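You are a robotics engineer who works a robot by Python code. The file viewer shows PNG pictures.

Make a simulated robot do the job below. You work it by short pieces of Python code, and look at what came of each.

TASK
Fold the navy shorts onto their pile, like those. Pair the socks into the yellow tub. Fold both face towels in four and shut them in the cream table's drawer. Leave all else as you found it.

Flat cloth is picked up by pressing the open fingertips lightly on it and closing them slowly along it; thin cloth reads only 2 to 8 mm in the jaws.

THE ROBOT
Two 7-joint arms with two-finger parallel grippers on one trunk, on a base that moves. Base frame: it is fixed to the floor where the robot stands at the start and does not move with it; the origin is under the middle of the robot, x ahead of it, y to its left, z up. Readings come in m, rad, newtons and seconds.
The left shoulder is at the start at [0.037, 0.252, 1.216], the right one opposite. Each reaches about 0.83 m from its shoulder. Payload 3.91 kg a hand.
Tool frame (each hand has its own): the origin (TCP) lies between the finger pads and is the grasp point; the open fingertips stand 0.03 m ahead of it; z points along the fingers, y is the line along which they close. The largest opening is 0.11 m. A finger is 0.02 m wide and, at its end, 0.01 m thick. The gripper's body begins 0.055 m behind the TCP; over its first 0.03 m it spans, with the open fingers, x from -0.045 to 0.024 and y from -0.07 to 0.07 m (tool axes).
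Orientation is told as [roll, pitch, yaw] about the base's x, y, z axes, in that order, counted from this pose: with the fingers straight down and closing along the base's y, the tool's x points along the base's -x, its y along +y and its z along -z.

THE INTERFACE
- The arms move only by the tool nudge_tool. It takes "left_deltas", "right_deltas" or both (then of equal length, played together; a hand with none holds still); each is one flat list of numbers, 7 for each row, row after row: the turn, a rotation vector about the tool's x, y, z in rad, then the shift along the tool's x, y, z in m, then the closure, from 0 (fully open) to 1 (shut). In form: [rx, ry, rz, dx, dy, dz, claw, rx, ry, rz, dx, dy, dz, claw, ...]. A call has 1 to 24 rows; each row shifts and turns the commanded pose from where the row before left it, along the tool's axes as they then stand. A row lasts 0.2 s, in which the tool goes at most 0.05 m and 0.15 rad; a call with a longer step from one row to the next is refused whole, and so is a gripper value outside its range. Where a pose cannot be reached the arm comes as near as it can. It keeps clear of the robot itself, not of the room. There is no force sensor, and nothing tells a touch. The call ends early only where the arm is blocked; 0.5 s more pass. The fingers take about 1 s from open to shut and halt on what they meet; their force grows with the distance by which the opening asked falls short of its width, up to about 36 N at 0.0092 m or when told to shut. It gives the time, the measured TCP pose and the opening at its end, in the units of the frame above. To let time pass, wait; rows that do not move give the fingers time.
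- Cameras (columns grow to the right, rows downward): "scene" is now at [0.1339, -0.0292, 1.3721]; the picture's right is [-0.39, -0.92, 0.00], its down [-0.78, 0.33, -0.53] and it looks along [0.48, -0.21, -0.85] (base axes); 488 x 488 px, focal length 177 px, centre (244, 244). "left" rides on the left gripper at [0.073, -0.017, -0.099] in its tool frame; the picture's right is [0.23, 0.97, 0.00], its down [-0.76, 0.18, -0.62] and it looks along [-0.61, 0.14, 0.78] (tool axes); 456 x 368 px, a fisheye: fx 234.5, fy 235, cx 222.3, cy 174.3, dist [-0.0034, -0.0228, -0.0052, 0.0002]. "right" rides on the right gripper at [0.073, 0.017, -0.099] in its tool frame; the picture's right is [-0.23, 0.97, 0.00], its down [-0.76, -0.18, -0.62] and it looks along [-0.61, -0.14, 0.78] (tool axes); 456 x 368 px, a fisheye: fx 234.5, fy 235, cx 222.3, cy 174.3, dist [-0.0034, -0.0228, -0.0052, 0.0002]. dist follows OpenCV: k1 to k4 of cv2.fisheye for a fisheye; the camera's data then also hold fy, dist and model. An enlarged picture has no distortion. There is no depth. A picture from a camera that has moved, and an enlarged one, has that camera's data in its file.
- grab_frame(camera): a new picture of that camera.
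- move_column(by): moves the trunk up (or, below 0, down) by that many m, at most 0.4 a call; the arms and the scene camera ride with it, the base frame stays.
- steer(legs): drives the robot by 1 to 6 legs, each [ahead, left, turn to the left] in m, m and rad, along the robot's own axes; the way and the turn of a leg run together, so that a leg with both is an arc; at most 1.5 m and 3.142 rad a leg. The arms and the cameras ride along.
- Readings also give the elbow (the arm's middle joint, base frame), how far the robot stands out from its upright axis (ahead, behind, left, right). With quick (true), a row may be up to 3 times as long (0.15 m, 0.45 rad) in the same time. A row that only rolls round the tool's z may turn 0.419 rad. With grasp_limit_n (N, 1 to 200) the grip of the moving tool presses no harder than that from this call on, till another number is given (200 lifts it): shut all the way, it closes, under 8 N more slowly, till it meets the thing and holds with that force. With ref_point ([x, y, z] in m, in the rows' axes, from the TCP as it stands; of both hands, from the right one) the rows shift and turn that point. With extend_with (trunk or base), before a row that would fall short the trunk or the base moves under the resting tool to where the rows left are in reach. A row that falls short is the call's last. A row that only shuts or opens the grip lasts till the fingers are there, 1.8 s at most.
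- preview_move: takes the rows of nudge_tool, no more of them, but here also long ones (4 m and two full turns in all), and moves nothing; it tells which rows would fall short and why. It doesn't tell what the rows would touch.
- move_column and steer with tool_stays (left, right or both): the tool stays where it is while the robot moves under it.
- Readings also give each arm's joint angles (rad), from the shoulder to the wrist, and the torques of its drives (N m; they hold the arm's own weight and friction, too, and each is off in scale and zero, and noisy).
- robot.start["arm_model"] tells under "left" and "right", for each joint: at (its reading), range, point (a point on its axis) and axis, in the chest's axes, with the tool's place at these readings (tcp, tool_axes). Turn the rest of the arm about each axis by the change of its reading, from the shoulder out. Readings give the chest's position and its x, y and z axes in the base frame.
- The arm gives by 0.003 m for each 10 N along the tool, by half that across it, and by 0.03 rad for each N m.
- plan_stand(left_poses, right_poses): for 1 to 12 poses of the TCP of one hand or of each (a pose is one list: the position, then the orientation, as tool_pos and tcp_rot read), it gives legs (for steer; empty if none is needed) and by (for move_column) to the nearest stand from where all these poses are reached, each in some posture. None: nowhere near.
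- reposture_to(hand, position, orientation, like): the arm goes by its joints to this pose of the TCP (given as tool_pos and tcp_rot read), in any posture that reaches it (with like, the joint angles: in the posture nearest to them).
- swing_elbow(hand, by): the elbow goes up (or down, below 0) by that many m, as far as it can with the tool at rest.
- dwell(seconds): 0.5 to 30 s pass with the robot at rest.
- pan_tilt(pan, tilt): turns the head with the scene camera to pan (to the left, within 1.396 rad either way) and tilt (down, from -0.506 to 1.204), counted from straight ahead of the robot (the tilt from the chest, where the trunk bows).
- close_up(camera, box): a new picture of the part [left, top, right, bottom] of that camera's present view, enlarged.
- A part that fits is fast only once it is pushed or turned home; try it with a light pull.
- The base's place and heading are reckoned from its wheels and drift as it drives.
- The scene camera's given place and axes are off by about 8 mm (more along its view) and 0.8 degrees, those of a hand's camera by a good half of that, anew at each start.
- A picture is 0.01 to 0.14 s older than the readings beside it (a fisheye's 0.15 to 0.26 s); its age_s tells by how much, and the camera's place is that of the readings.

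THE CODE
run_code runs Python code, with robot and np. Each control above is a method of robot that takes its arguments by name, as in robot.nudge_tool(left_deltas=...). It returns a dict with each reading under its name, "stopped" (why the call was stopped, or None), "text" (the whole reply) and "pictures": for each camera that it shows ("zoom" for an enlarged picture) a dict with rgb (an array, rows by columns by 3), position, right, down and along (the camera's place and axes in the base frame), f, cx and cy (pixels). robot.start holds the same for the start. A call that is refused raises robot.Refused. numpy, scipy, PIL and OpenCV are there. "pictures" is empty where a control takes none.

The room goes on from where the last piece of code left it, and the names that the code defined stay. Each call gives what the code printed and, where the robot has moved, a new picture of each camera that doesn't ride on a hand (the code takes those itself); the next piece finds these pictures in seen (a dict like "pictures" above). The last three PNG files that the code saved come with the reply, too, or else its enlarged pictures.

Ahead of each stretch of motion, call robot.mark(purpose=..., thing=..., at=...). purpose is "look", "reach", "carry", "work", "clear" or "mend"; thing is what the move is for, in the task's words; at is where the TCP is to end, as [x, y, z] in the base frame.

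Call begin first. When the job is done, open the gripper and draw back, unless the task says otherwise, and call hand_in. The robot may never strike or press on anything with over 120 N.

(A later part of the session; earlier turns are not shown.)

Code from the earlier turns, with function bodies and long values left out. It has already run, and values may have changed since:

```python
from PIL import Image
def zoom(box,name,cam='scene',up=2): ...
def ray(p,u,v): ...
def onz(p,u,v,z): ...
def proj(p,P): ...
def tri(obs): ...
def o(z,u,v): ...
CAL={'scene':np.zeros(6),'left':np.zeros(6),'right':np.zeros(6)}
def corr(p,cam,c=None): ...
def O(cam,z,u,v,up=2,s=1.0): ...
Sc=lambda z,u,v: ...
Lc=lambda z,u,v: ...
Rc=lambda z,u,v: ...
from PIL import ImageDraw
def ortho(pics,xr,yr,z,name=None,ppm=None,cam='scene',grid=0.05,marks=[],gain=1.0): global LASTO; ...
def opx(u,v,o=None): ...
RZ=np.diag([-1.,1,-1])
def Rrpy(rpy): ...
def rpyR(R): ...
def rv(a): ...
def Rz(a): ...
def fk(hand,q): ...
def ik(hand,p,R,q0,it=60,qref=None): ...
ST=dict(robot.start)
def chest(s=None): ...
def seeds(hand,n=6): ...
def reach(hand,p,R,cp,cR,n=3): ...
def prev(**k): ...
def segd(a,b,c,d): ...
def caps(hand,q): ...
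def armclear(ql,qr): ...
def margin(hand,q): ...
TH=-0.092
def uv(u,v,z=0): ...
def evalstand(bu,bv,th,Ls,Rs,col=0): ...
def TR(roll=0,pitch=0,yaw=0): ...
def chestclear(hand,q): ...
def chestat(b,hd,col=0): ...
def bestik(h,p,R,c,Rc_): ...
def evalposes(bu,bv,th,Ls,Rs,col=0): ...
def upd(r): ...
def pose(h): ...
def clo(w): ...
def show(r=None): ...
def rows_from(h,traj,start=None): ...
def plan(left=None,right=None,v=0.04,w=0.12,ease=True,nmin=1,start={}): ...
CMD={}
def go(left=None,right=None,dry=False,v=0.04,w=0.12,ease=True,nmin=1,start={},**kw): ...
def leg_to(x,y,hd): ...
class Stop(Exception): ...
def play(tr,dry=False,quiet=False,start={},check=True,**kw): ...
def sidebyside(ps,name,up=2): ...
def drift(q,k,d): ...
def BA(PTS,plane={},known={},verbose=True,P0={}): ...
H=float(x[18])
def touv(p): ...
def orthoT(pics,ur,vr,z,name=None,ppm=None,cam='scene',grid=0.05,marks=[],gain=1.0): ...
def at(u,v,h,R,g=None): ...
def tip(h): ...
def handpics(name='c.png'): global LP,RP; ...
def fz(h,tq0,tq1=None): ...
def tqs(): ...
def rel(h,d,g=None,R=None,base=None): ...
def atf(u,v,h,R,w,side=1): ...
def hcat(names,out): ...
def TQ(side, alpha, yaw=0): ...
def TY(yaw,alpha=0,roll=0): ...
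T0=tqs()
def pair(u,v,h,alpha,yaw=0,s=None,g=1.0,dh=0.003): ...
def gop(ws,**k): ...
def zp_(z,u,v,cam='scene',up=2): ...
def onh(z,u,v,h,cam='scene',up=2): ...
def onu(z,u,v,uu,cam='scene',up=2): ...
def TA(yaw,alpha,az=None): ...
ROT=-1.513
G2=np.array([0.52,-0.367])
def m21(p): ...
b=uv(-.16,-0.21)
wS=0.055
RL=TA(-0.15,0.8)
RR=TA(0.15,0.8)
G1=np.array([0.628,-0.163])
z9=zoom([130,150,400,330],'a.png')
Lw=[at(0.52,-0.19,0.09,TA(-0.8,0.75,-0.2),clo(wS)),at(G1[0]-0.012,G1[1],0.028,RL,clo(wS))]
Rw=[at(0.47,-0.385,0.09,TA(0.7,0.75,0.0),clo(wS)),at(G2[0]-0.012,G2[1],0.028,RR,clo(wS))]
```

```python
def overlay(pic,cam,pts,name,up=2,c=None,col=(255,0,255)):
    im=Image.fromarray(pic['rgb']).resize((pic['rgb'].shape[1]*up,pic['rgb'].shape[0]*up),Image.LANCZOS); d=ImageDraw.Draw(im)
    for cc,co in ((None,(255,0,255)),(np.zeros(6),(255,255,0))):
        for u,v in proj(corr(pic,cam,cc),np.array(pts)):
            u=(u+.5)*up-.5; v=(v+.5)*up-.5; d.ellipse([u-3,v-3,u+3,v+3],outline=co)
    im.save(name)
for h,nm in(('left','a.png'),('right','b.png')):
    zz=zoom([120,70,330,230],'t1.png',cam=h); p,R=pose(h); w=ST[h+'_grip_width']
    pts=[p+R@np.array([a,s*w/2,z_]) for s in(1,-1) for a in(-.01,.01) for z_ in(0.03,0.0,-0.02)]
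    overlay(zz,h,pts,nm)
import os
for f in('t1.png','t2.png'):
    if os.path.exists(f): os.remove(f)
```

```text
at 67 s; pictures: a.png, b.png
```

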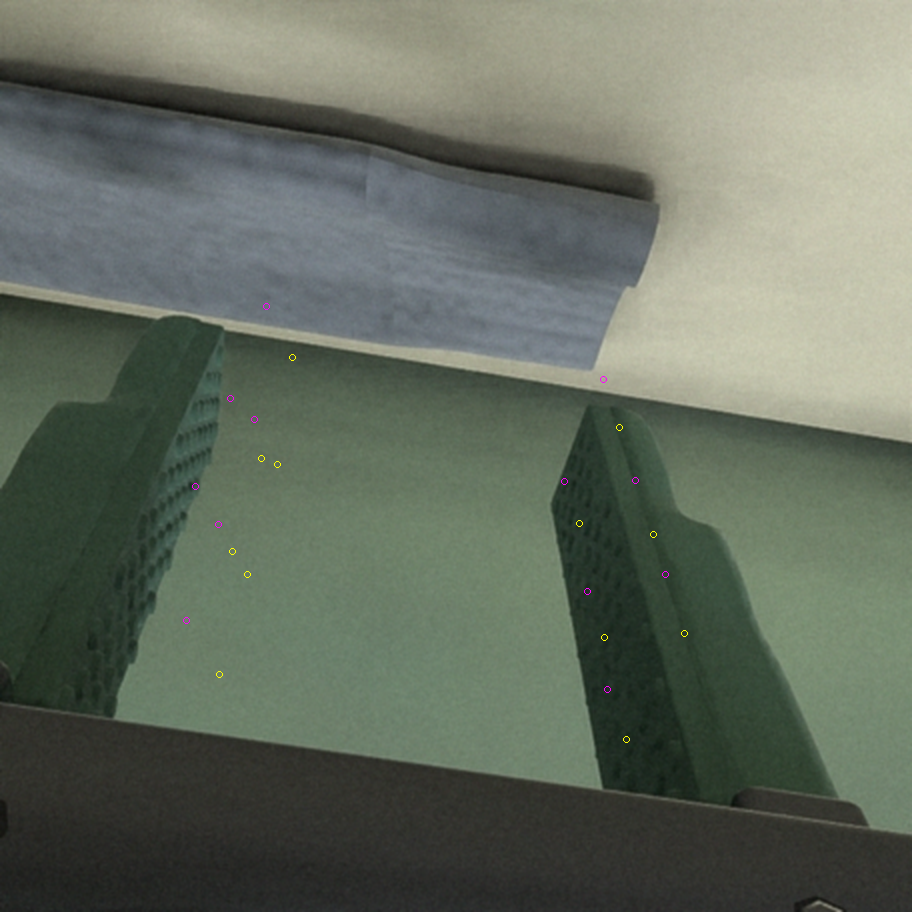

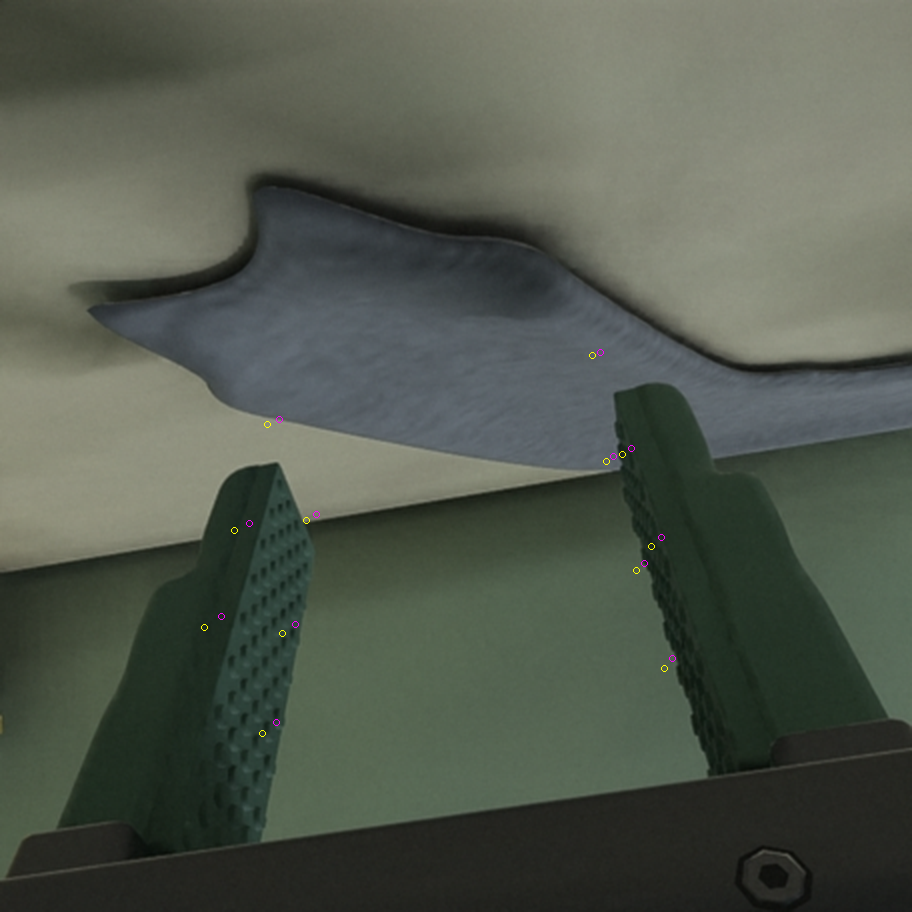

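```python
CAL['left'][3]+=0.005; CAL['left'][4]-=0.002; CAL['right'][4]-=0.002
def press(T,fmin=2.5,step=0.003,v=0.012):
    """T: hand -> [u,v,h,R]; lowers until each hand rests; returns T with the final heights"""
    global T0
    T0=tqs(); first=True
    for it in range(4):
        go(**{h:[at(*a[:3],a[3])] for h,a in T.items()},v=v,quiet=True,start={} if first else {h:CMD[h] for h in T}); first=False
        more=False
        for h,a in T.items():
            f=fz(h,T0[h]); lag=tip(h)[2]-a[2]; print(h,'h',round(a[2],4),'lag',round(lag,4),'F',f.round(1))
            if f[2]<fmin or lag<0.0006: a[2]-=step; more=True
        if not more: break
    else: raise Stop('no contact')
    return T
def shut(T,n=9,shift={}):
    W={}
    for h,a in T.items():
        p,R,_=at(*a[:3],a[3]); W[h]=[(p+R[:,1]*shift.get(h,0),R,1.0)]
    go(**W,nmin=n,ease=False,start={h:CMD[h] for h in T})
G1=np.array([0.633,-0.168]); G2=np.array([0.527,-0.368])
T=press({'left':[*G1,-0.001,RL],'right':[*G2,0.003,RR]})
robot.mark(purpose='work',thing='the socks',at=list(at(*T['right'])[0]))
shut(T,8); handpics()
```

```text
left h -0.001 lag 0.0028 F [-2.   1.2  4.4]
right h 0.003 lag 0.0023 F [-3.  -0.8  5.2]
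left err mm [ 0.1 -1.2  2.5] rot 0.005 w 0.0034
right err mm [0.2 0.5 2.3] rot 0.006 w 0.0037
at 86 s; pictures: scene, c.png
```

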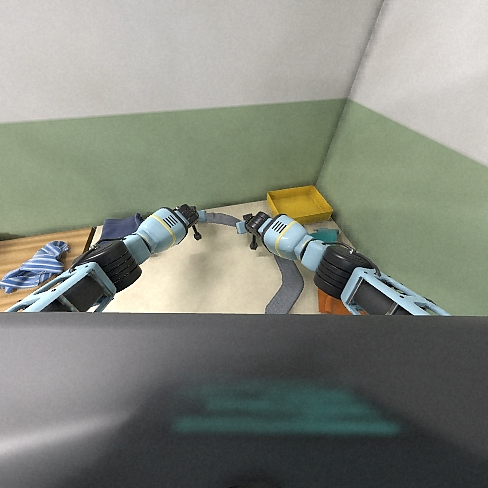

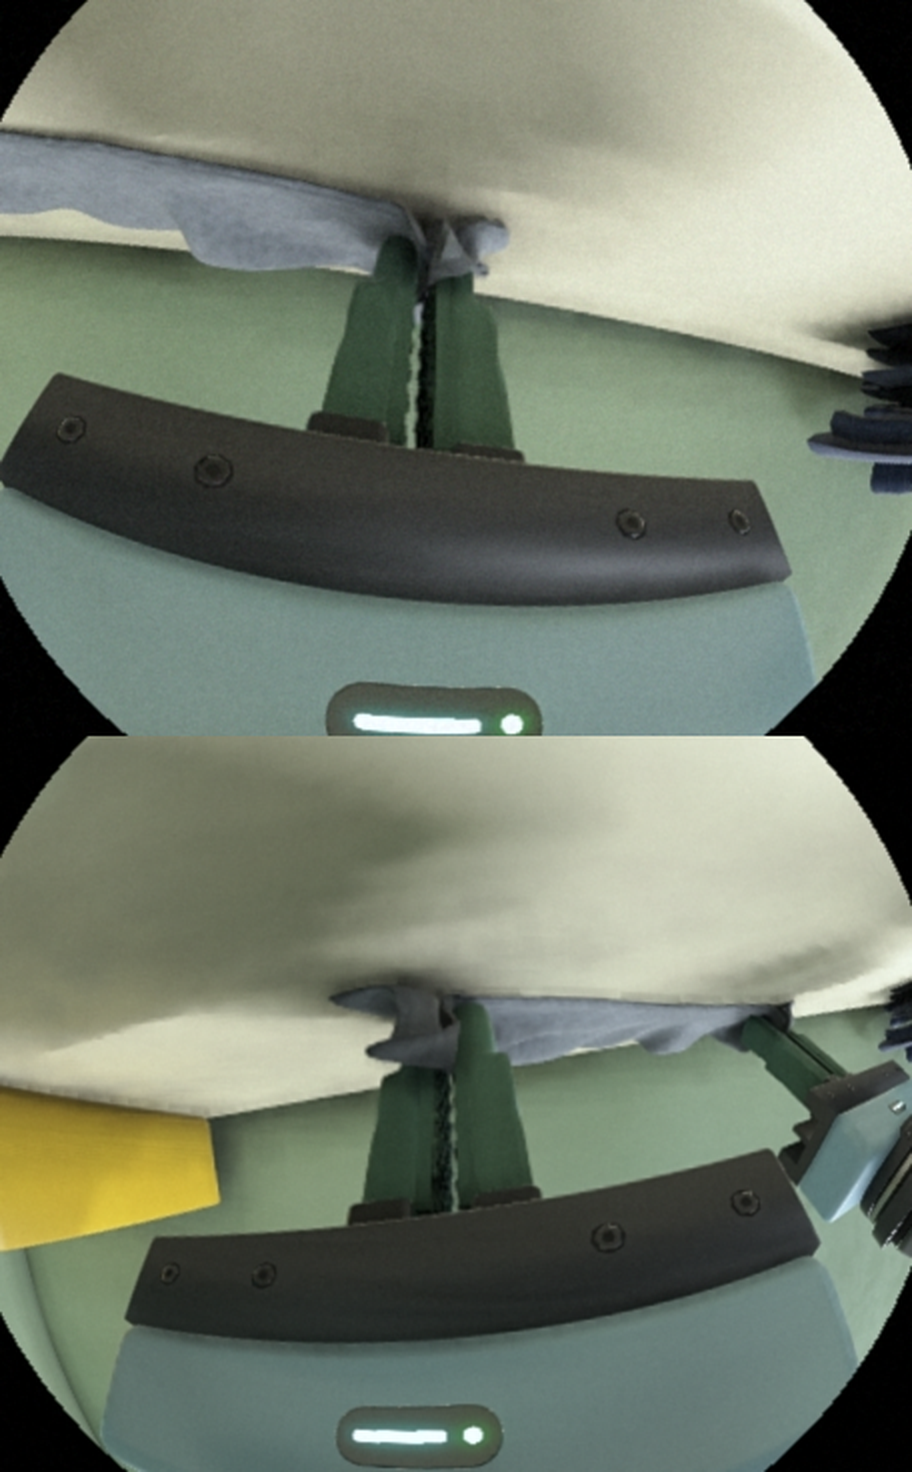

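```python
A0=np.array([0.622,-0.193]); B0=np.array([0.516,-0.343]); A1=m21(A0); B1=m21(B0); print(A1,B1)
M0=(A0+B0)/2; M1=(A1+B1)/2; Dh=(A0-B0)/2
def sockpose(M,rot,h,aL,aR,azR=None,k=1.0,g=1.0):
    d=Rz(rot)[:2,:2]@Dh*k; RLh=TA(-0.15+rot,aL); RRh=TA(0.15+rot,aR,azR)
    fl=0.007*np.sin(aL)/np.sin(.8)*np.array([np.cos(-0.15+rot),np.sin(-0.15+rot)]); fr=0.007*np.sin(aR)/np.sin(.8)*np.array([np.cos(0.15+rot),np.sin(0.15+rot)])
    return at(*(M+d+fl),h-0.002,RLh,g),at(*(M-d+fr),h+0.002,RRh,g)
outv=np.array([-0.53,-0.85])
for aL,aR in((0.7,0.45),(0.6,0.3),(0.55,0.15),(0.5,0.0)):
    ws=[sockpose(M0+[-0.02,0],0,0.05,0.8,0.78,k=1.08),sockpose(M0*.6+M1*.4,-0.55,0.10,0.75,0.55,k=1.05),sockpose(M0*.2+M1*.8+outv*.02,-1.2,0.10,aL,aR+.05,k=1.05),sockpose(M1+outv*0.035,ROT,0.065,aL,aR,k=1.05),sockpose(M1,ROT,0.018,aL,aR,k=1.03)]
    print(aL,aR); gop(ws,dry=True,start=dict(CMD))
```

```text
[ 0.30654258 -0.47417572] [ 0.15067004 -0.37701733]
0.7 0.45
18 rows: every row is in reach
0.6 0.3
18 rows: every row is in reach
0.55 0.15
19 rows: every row is in reach
0.5 0.0
19 rows: every row is in reach
at 86 s; pictures: scene
```

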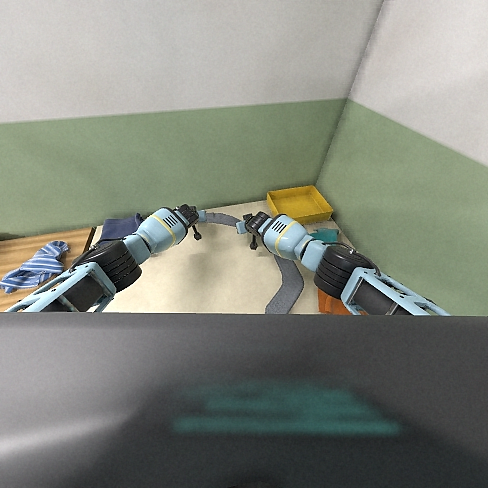

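```python
aL,aR=0.7,0.4
ws=[sockpose(M0+[-0.02,0],0,0.05,0.8,0.78,k=1.08),sockpose(M0*.6+M1*.4,-0.55,0.10,0.75,0.55,k=1.05),sockpose(M0*.2+M1*.8+outv*.02,-1.2,0.10,aL,aR+.05,k=1.05),sockpose(M1+outv*0.03,ROT,0.075,aL,aR,k=1.03)]
robot.mark(purpose='carry',thing='the socks',at=list(ws[-1][1][0]))
gop(ws,start=dict(CMD),v=0.035); show(); print(ST['right_elbow'],touv(ST['right_elbow'])); handpics(); z9=zoom([200,200,350,350],'a.png')
```

```text
left err mm [ 0.9 -1.5  1.1] rot 0.006 w 0.0031
right err mm [-0.3 -0.5  1.1] rot 0.005 w 0.0037
t 89.8 stop None base [0.3875, 0.1578, -0.352] chest [0.4005, 0.1492, 1.2223]
  left [0.8111, -0.1706, 0.8819] [0.003, -0.705, -1.754] w 0.0031 q [1.41, 0.012, -1.468, 1.14, 1.358, -0.792, -0.384] tq [17.71, -3.14, 5.54, 1.51, 0.11, 0.31, 0.07]
  right [0.656, -0.0602, 0.8906] [0.0, -0.396, -1.452] w 0.0037 q [1.424, 0.387, -1.653, 2.121, 0.97, -1.957, 2.824] tq [14.0, 0.08, 8.57, 2.88, -0.01, -0.21, -0.03]
[0.567, -0.285, 1.0772] [ 0.0626292 -0.625925 ]
at 90 s; pictures: scene, c.png, a.png
```

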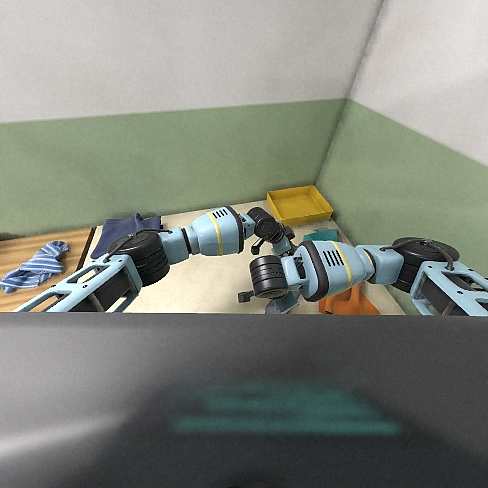

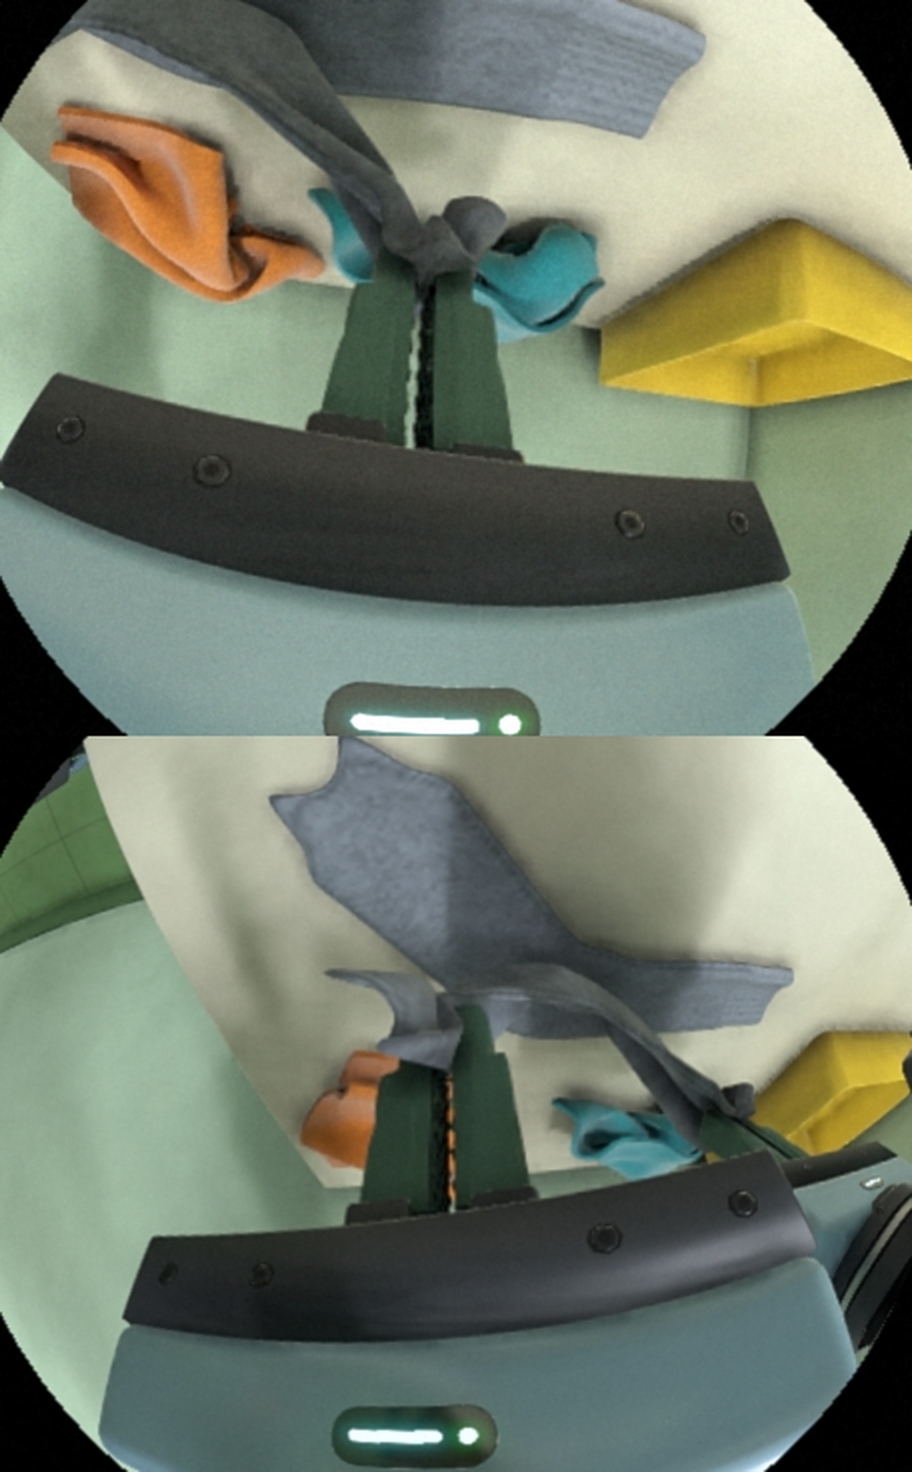

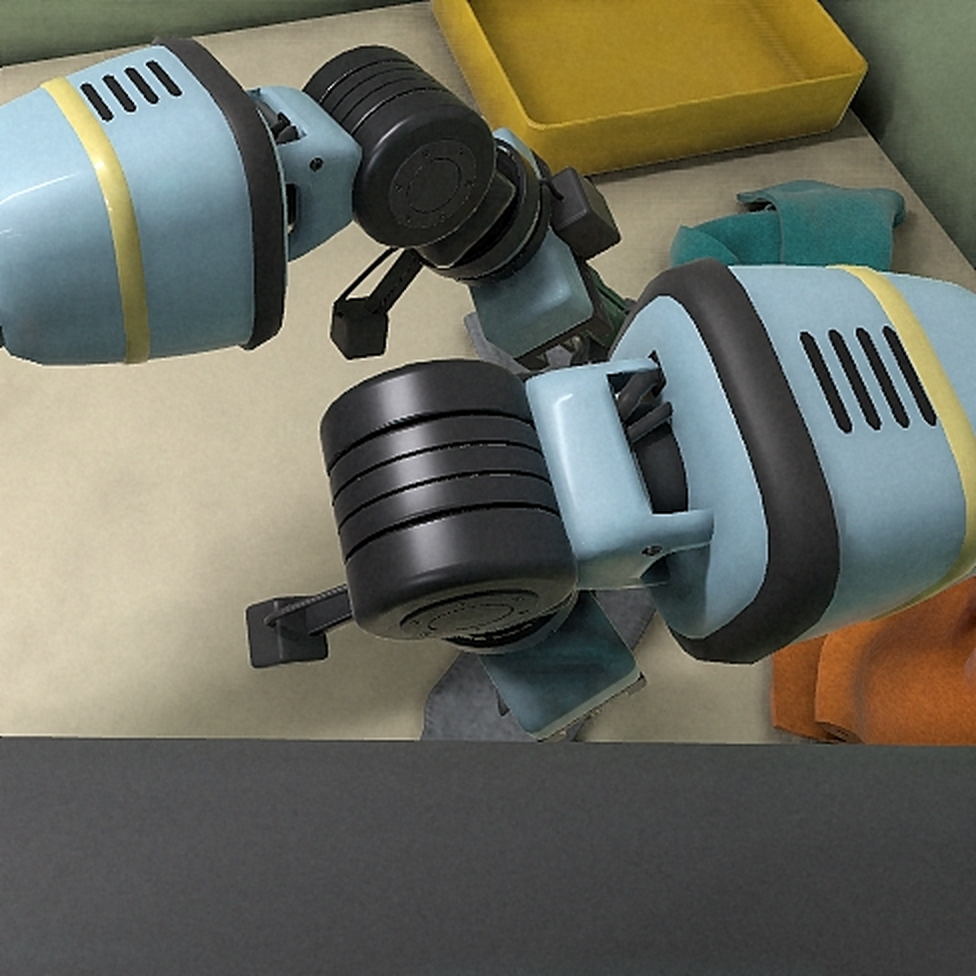

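```python
print('R cam toe',onh(RP,270,797-736,0.003,'right'),onh(RP,342,738-736,0.003,'right'),'cuff',onh(RP,793,970-736,0.005,'right'),onh(RP,760,1022-736,0.005,'right'))
print('L cam cuff',onh(LP,705,37,0.001,'left'),onh(LP,642,137,0.001,'left'))
ws=[sockpose(M1+outv*0.02,ROT,0.04,aL,aR,k=1.03),sockpose(M1,ROT,0.016,aL,aR,k=1.04)]
robot.mark(purpose='carry',thing='the socks',at=list(ws[-1][1][0]))
gop(ws,v=0.02); handpics()
```

```text
R cam toe [ 0.0733 -0.3545  0.003 ] [ 0.1028 -0.3348  0.003 ] cuff [ 0.3697 -0.4568  0.005 ] [ 0.3759 -0.5169  0.005 ]
L cam cuff [ 0.368  -0.4486  0.001 ] [ 0.3714 -0.5082  0.001 ]
left err mm [0.3 0.4 0.5] rot 0.006 w 0.0031
right err mm [-0.2  0.6 -0.8] rot 0.005 w 0.0037
at 91 s; pictures: scene, c.png
```

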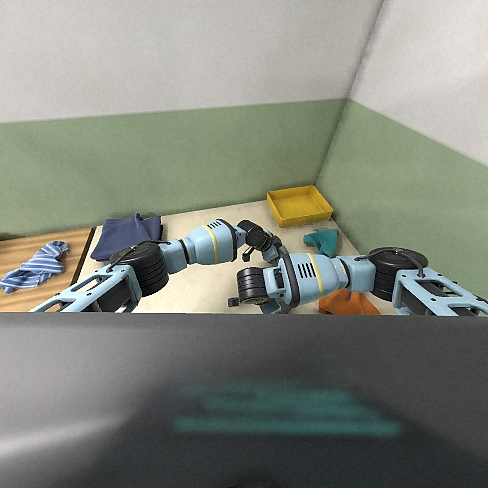

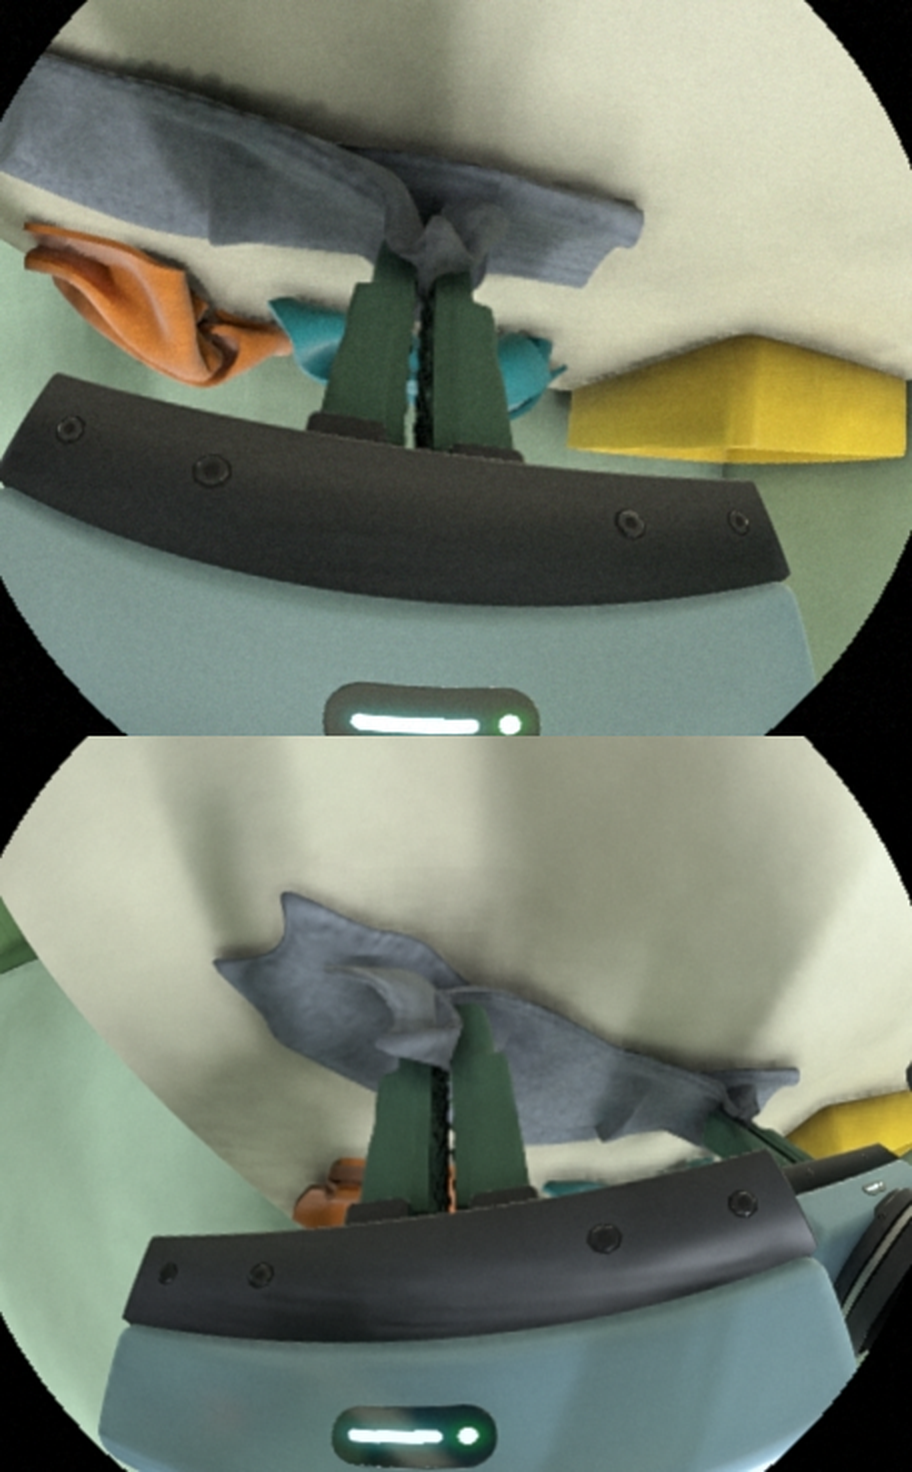

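```python
robot.mark(purpose='clear',thing='the socks',at=list(pose('right')[0]+[0,0,0.06]))
pl,Rl=pose('left'); pr,Rr=pose('right')
pl2=pl+Rl[:,1]*0.026; pr2=pr-Rr[:,1]*0.026
go([(pl2,Rl,clo(0.055))],[(pr2,Rr,clo(0.055))],nmin=4,ease=False)
Lw=[(pl2+[0,0,0.05],Rl),at(0.36,-0.30,0.13,TA(-1.0,0.5))]
Rw=[(pr2+[0,0,0.05],Rr),at(0.15,-0.38,0.09,TA(-0.55,0.3,-0.3))]
go(Lw,Rw,w=0.14); show(); handpics(); z9=zoom([200,200,350,350],'a.png')
```

```text
left err mm [-0.8 -0.1 -0.7] rot 0.004 w 0.0552
right err mm [ 0.3 -0.2  0. ] rot 0.008 w 0.0552
left err mm [-0.7  0.7 -0.4] rot 0.003 w 0.0552
right err mm [-0.9 -0.8  0.4] rot 0.006 w 0.0552
t 95.0 stop None base [0.3875, 0.1578, -0.352] chest [0.4006, 0.1492, 1.2223]
  left [0.8857, 0.0257, 0.9408] [-0.002, -0.501, -1.089] w 0.0552 q [1.557, 0.534, -1.504, 1.791, 1.023, -1.107, 0.583] tq [17.31, -0.51, 6.95, 0.09, -0.12, 0.07, 0.04]
  right [0.6675, -0.0456, 0.9039] [0.08, -0.286, -0.656] w 0.0552 q [1.557, 0.524, -1.751, 2.286, 0.86, -1.58, 2.101] tq [13.03, -0.32, 8.97, 2.85, -0.28, -0.08, 0.01]
at 95 s; pictures: scene, c.png, a.png
```

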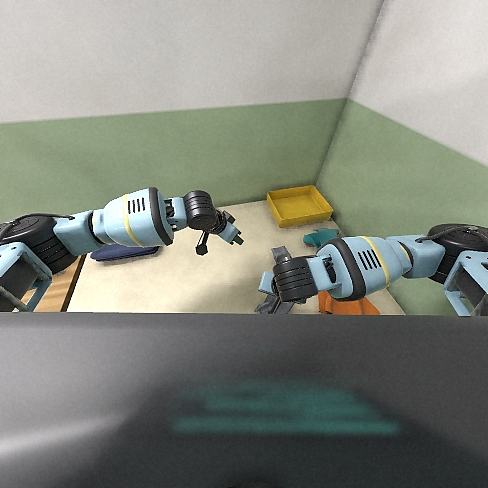

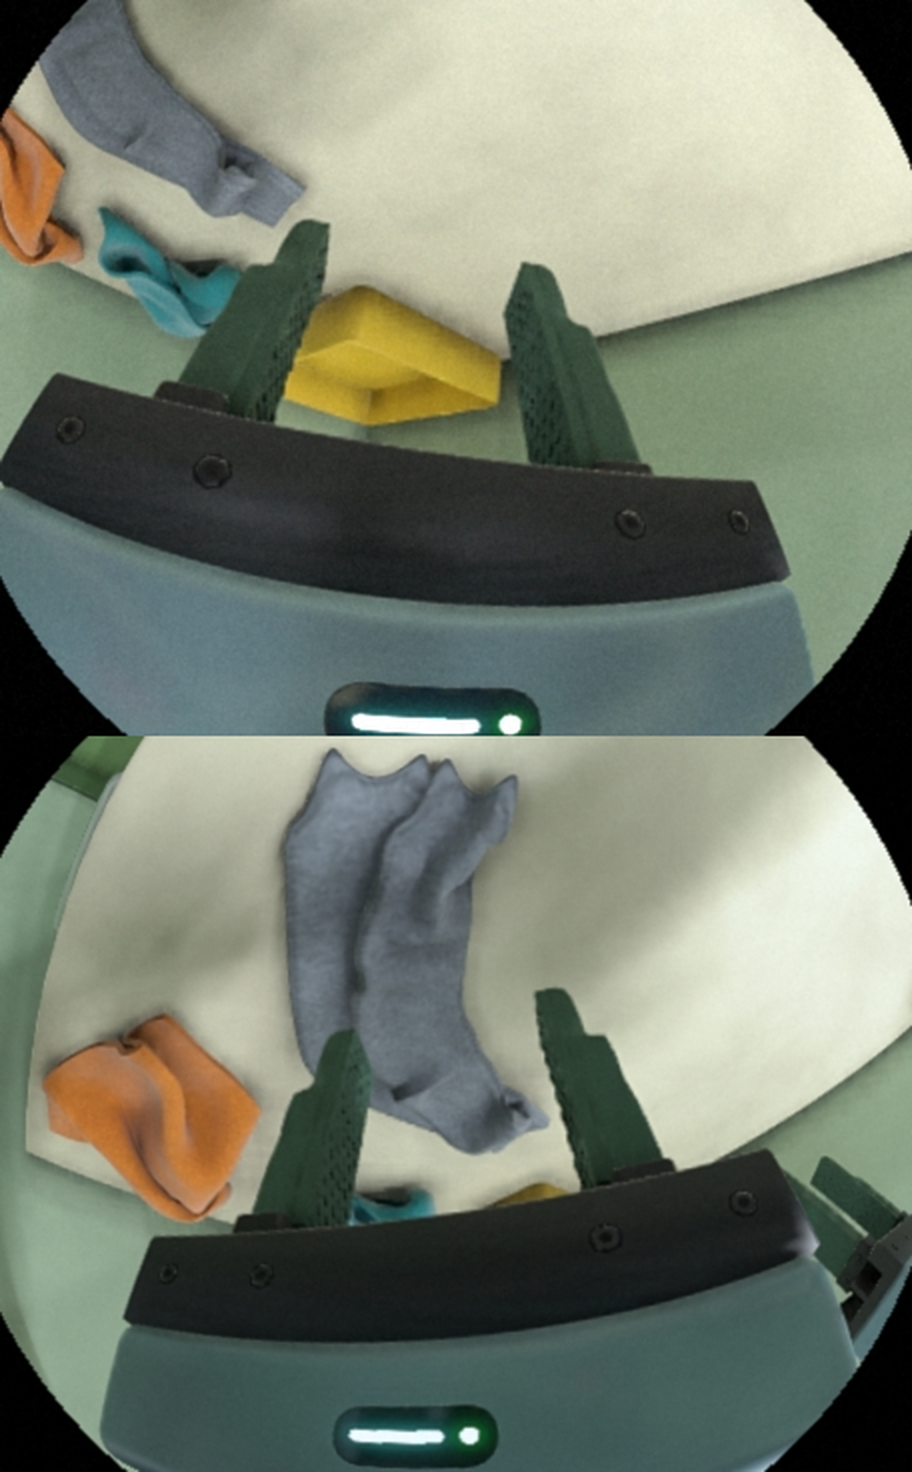

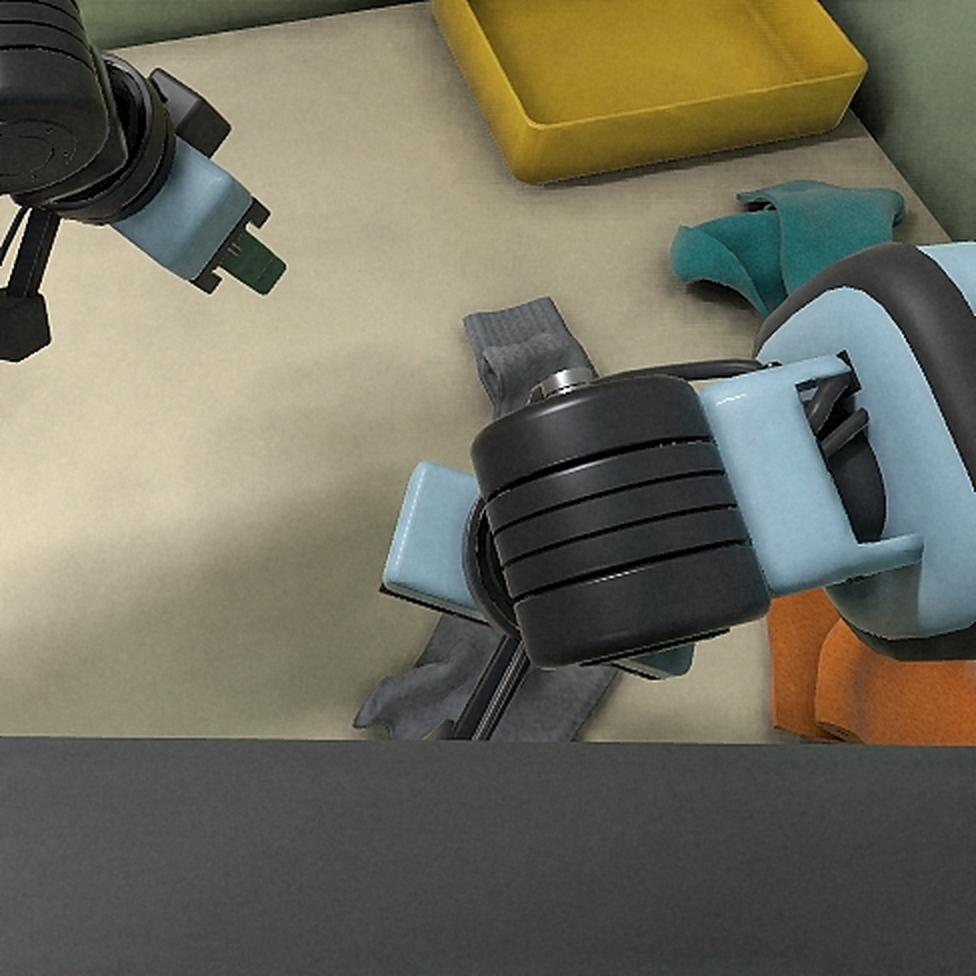

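```python
zl=zoom([0,0,170,130],'t3.png',cam='left'); zr=zoom([130,0,290,220],'t4.png',cam='right')
orthoT([('left',LP),('left',zl)],(0.03,0.43),(-0.58,-0.26),H+0.005,'t1.png',ppm=2000,gain=1.2)
orthoT([('right',RP),('right',zr)],(0.03,0.43),(-0.58,-0.26),H+0.007,'t2.png',ppm=2000,gain=1.2)
hcat(['t1.png','t2.png'],'a.png')
zl=zoom([80,60,170,125],'b.png',cam='left')
for f in('t1.png','t2.png','t3.png','t4.png'): os.remove(f)
print(touv(ST['right_elbow']),ST['right_elbow'])
```

```text
[ 0.05125869 -0.66704351] [0.5519, -0.3249, 1.1191]
at 95 s; pictures: a.png, b.png
```

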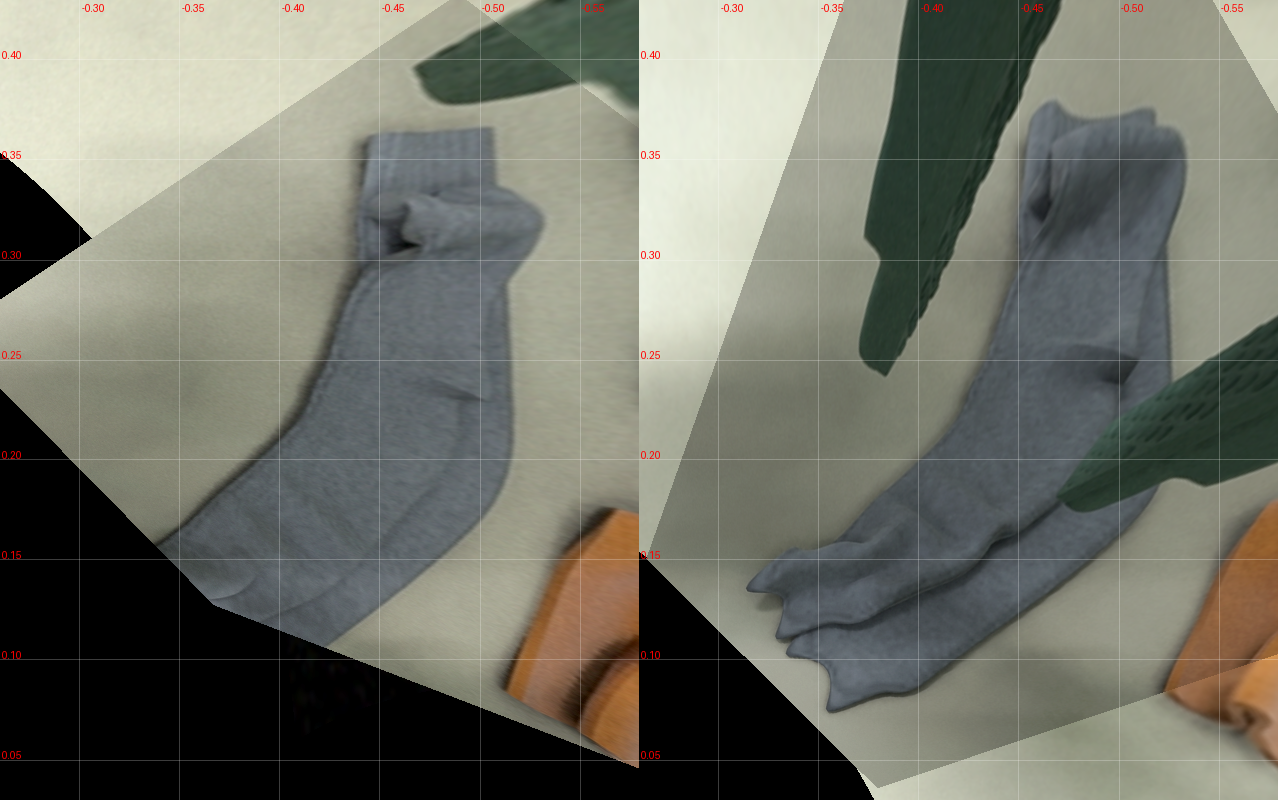

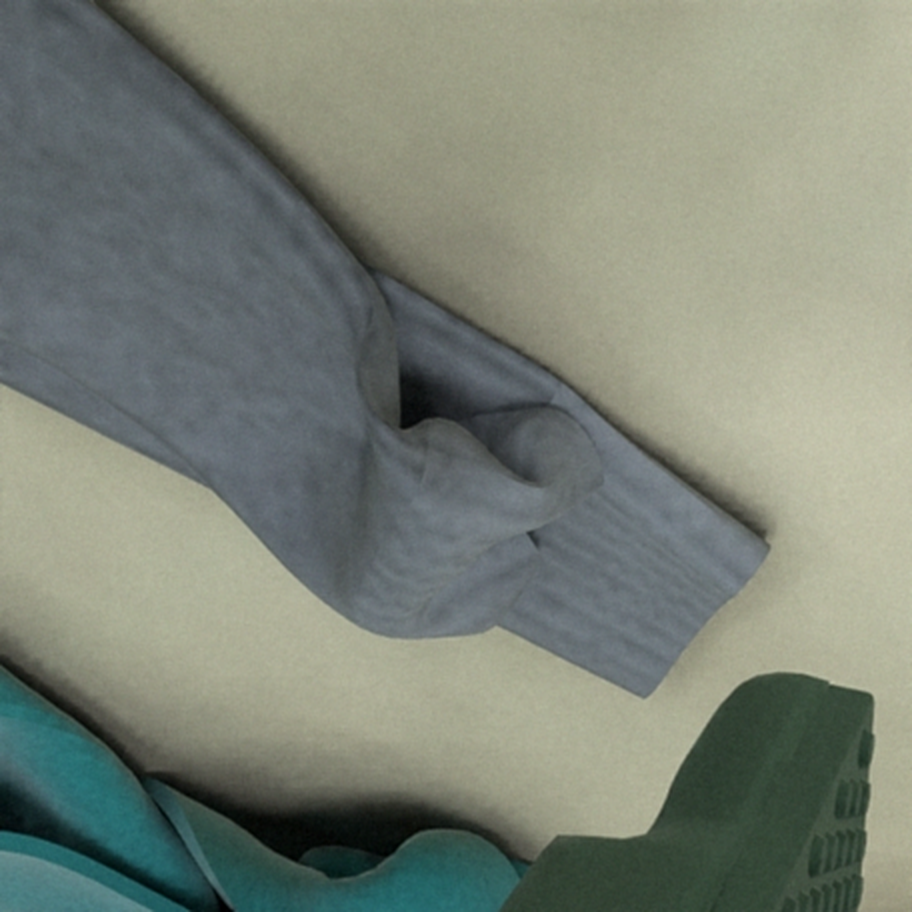

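```python
def sim(h,traj,q0=None,cs=None):
    c,Rc_=cs or chest(); q=np.array(ST[h+'_joint angles'] if q0 is None else q0); out=[]
    for p,R,g in traj:
        q,e=ik(h,Rc_.T@(p-c),Rc_.T@R,q,it=25); pts=fk(h,q)[2]; el=c+Rc_@pts[3]; out.append((q.copy(),e,np.append(touv(el),el[2]-H)))
    return out
def simrep(h,wps,**k):
    tr=plan(**{h:wps})[h]; o_=sim(h,tr,**k); E=np.array([a[2] for a in o_])
    print(h,'max err',round(max(a[1] for a in o_),4),'min margin',round(min(margin(h,a[0]) for a in o_),2),'elbow v min',E[:,1].min().round(3),'end',E[-1].round(3),o_[-1][0].round(2)); return o_
# check of the predictor on the last move
q_=[1.424,0.387,-1.653,2.121,0.97,-1.957,2.824]; tr=plan(right=[pose('right')],start={'right':(np.array([0.656,-0.0602,0.8906]),Rrpy([0,-0.396,-1.452]))})['right']
print(sim('right',tr,q_)[-1],ST['right_joint angles'])
for al in (0,0.2,0.45):
    print(al); simrep('right',[at(0.2,-0.345,0.01,TA(0.63,0.0)),at(0.205,-0.47,0.04,TA(1.1,al)),at(0.205,-0.47,0.0,TA(1.1,al)),at(0.215,-0.45,0.2,TA(0.6,al+.2))])
```

```text
(array([ 1.56091175,  0.52290341, -1.75487077,  2.28742161,  0.86228488,
       -1.57712373,  2.10539137]), 1.3704266708925371e-10, array([ 0.05165416, -0.66722343,  0.33507939])) [1.557, 0.524, -1.751, 2.286, 0.86, -1.58, 2.101]
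0
right max err 0.0 min margin 0.26 elbow v min -0.727 end [ 0.006 -0.727  0.456] [ 1.98  0.77 -1.76  2.11  1.49 -1.26  0.49]
0.2
right max err 0.0 min margin 0.26 elbow v min -0.75 end [-0.03 -0.75  0.44] [ 1.93  0.9  -1.74  2.23  1.33 -1.1   0.52]
0.45
right max err 0.0 min margin 0.18 elbow v min -0.771 end [-0.078 -0.771  0.41 ] [ 1.77  1.05 -1.67  2.33  1.08 -0.89  0.56]
at 95 s; pictures: none, as the robot has not moved
```

```python
Rq=TA(-1.0,0.12,-0.3); dq=np.array([0.84,0.54]); Eo=np.array([0.092,-0.405])
c0=Eo+dq*0.046; c1=Eo+dq*0.0325
sq=[at(*c0,0.04,Rq,0.0),at(*c0,0.0035,Rq,0.0)]
PH=np.array([0.205,-0.468]); RP_=TA(-2.0,0.12)
simrep('right',sq+[at(*c1,0.0035,Rq),at(*c1,0.05,Rq),at(*PH,0.045,RP_),at(*PH,0.0,RP_),at(0.215,-0.45,0.12,TA(-1.7,.3)),at(0.3,-0.42,0.22,TA(-0.3,.6))])
robot.mark(purpose='work',thing='the socks',at=list(at(*c1,0.0035,Rq)[0]))
go(right=sq,v=0.03)
go(right=[at(*c1,0.0035,Rq,clo(0.067))],nmin=5,ease=False); handpics()
```

```text
right max err 0.0 min margin 0.05 elbow v min -0.684 end [ 0.068 -0.67   0.423] [ 1.85  0.52 -1.64  2.07  0.91 -1.53  1.62]
right err mm [ 1.   0.5 -0.3] rot 0.006 w 0.11
right err mm [-0.1 -0.3 -0. ] rot 0.005 w 0.067
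at 98 s; pictures: scene, c.png
```

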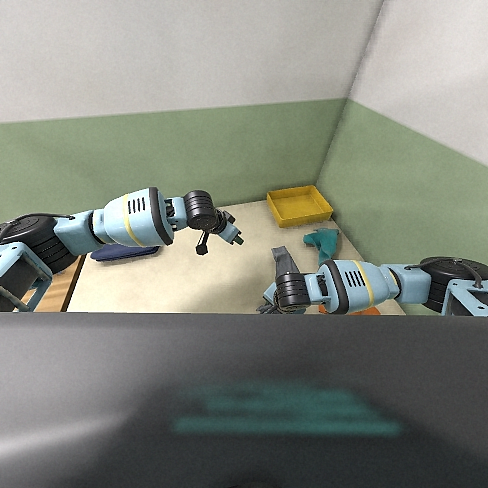

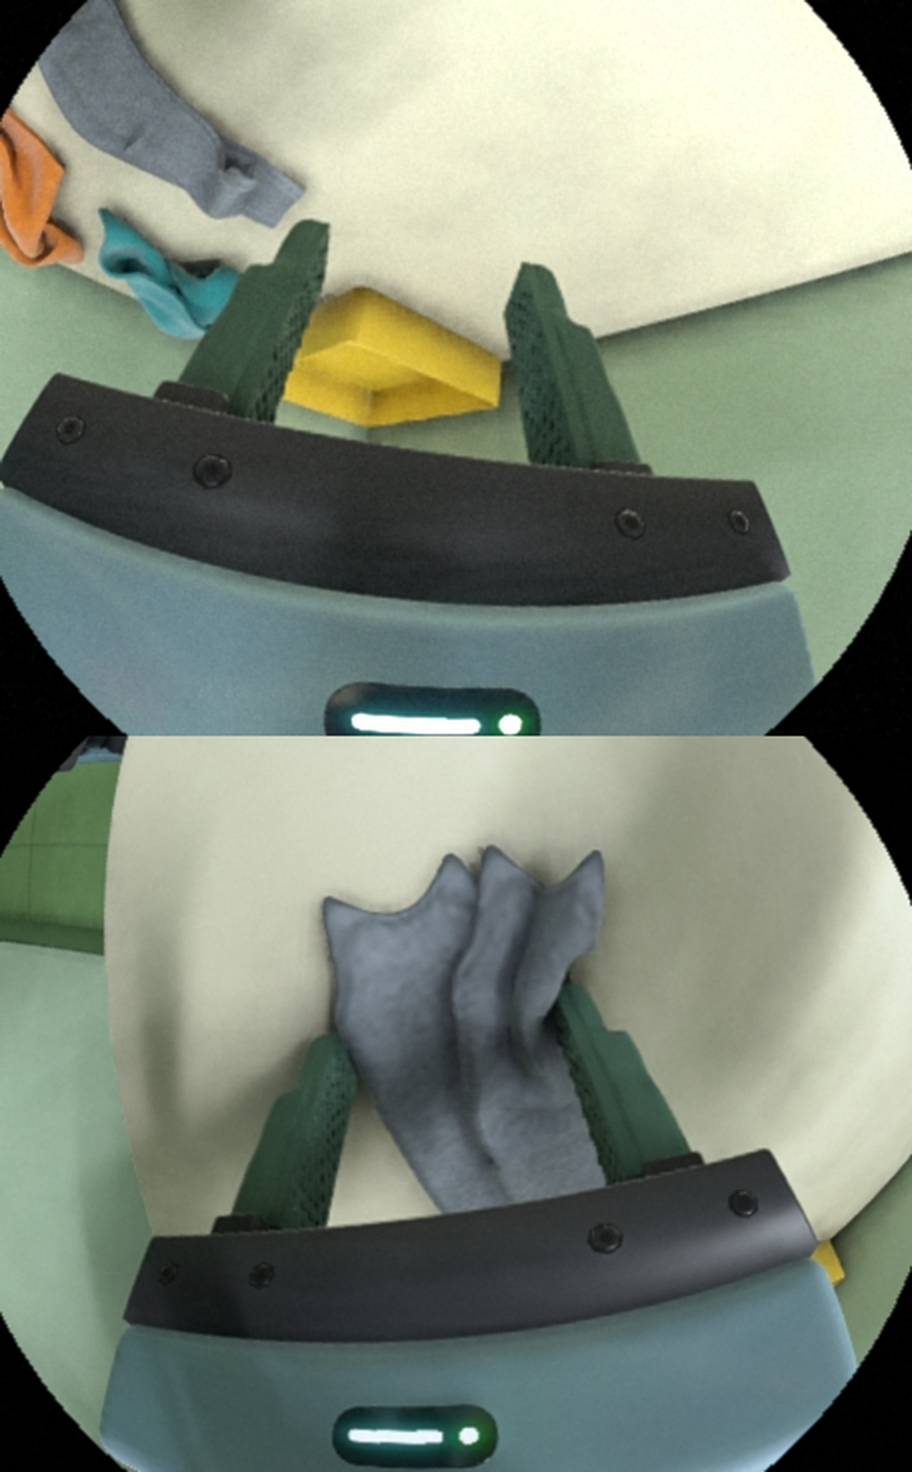

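```python
PH=np.array([0.21,-0.461]); wH=0.06
ws=[at(*(c1+dq*0.003),0.03,Rq,clo(0.08)),at(0.18,-0.435,0.045,TA(-1.7,0.12),clo(wH)),at(*PH,0.02,RP_,clo(wH))]
simrep('right',ws+[at(*PH,-0.003,RP_)])
robot.mark(purpose='reach',thing='the socks',at=list(at(*PH,0,RP_)[0]))
go(right=ws,w=0.14)
T=press({'right':[*PH,-0.001,RP_]})
robot.mark(purpose='work',thing='the socks',at=list(at(*T['right'])[0]))
shut(T,8); show(); handpics()
```

```text
right max err 0.0 min margin 0.06 elbow v min -0.674 end [ 0.02  -0.664  0.273] [ 1.3   0.54 -1.49  1.72  1.04 -1.55  2.93]
right err mm [-0.6  0.1 -0.3] rot 0.003 w 0.0598
right h -0.001 lag 0.0009 F [-0.2  0.7  3.2]
right err mm [0.9 0.8 1.3] rot 0.005 w 0.0059
t 104.7 stop None base [0.3875, 0.1578, -0.352] chest [0.4005, 0.1493, 1.2222]
  left [0.8858, 0.0255, 0.941] [-0.002, -0.501, -1.091] w 0.0552 q [1.557, 0.534, -1.504, 1.789, 1.025, -1.107, 0.581] tq [17.47, -0.44, 6.94, 0.43, -0.23, 0.12, 0.04]
  right [0.7316, -0.1304, 0.8149] [0.005, -0.119, -2.091] w 0.0059 q [1.302, 0.541, -1.482, 1.723, 1.031, -1.557, 2.934] tq [14.87, 1.03, 8.24, 2.9, 0.07, 0.1, -0.08]
at 105 s; pictures: scene, c.png
```

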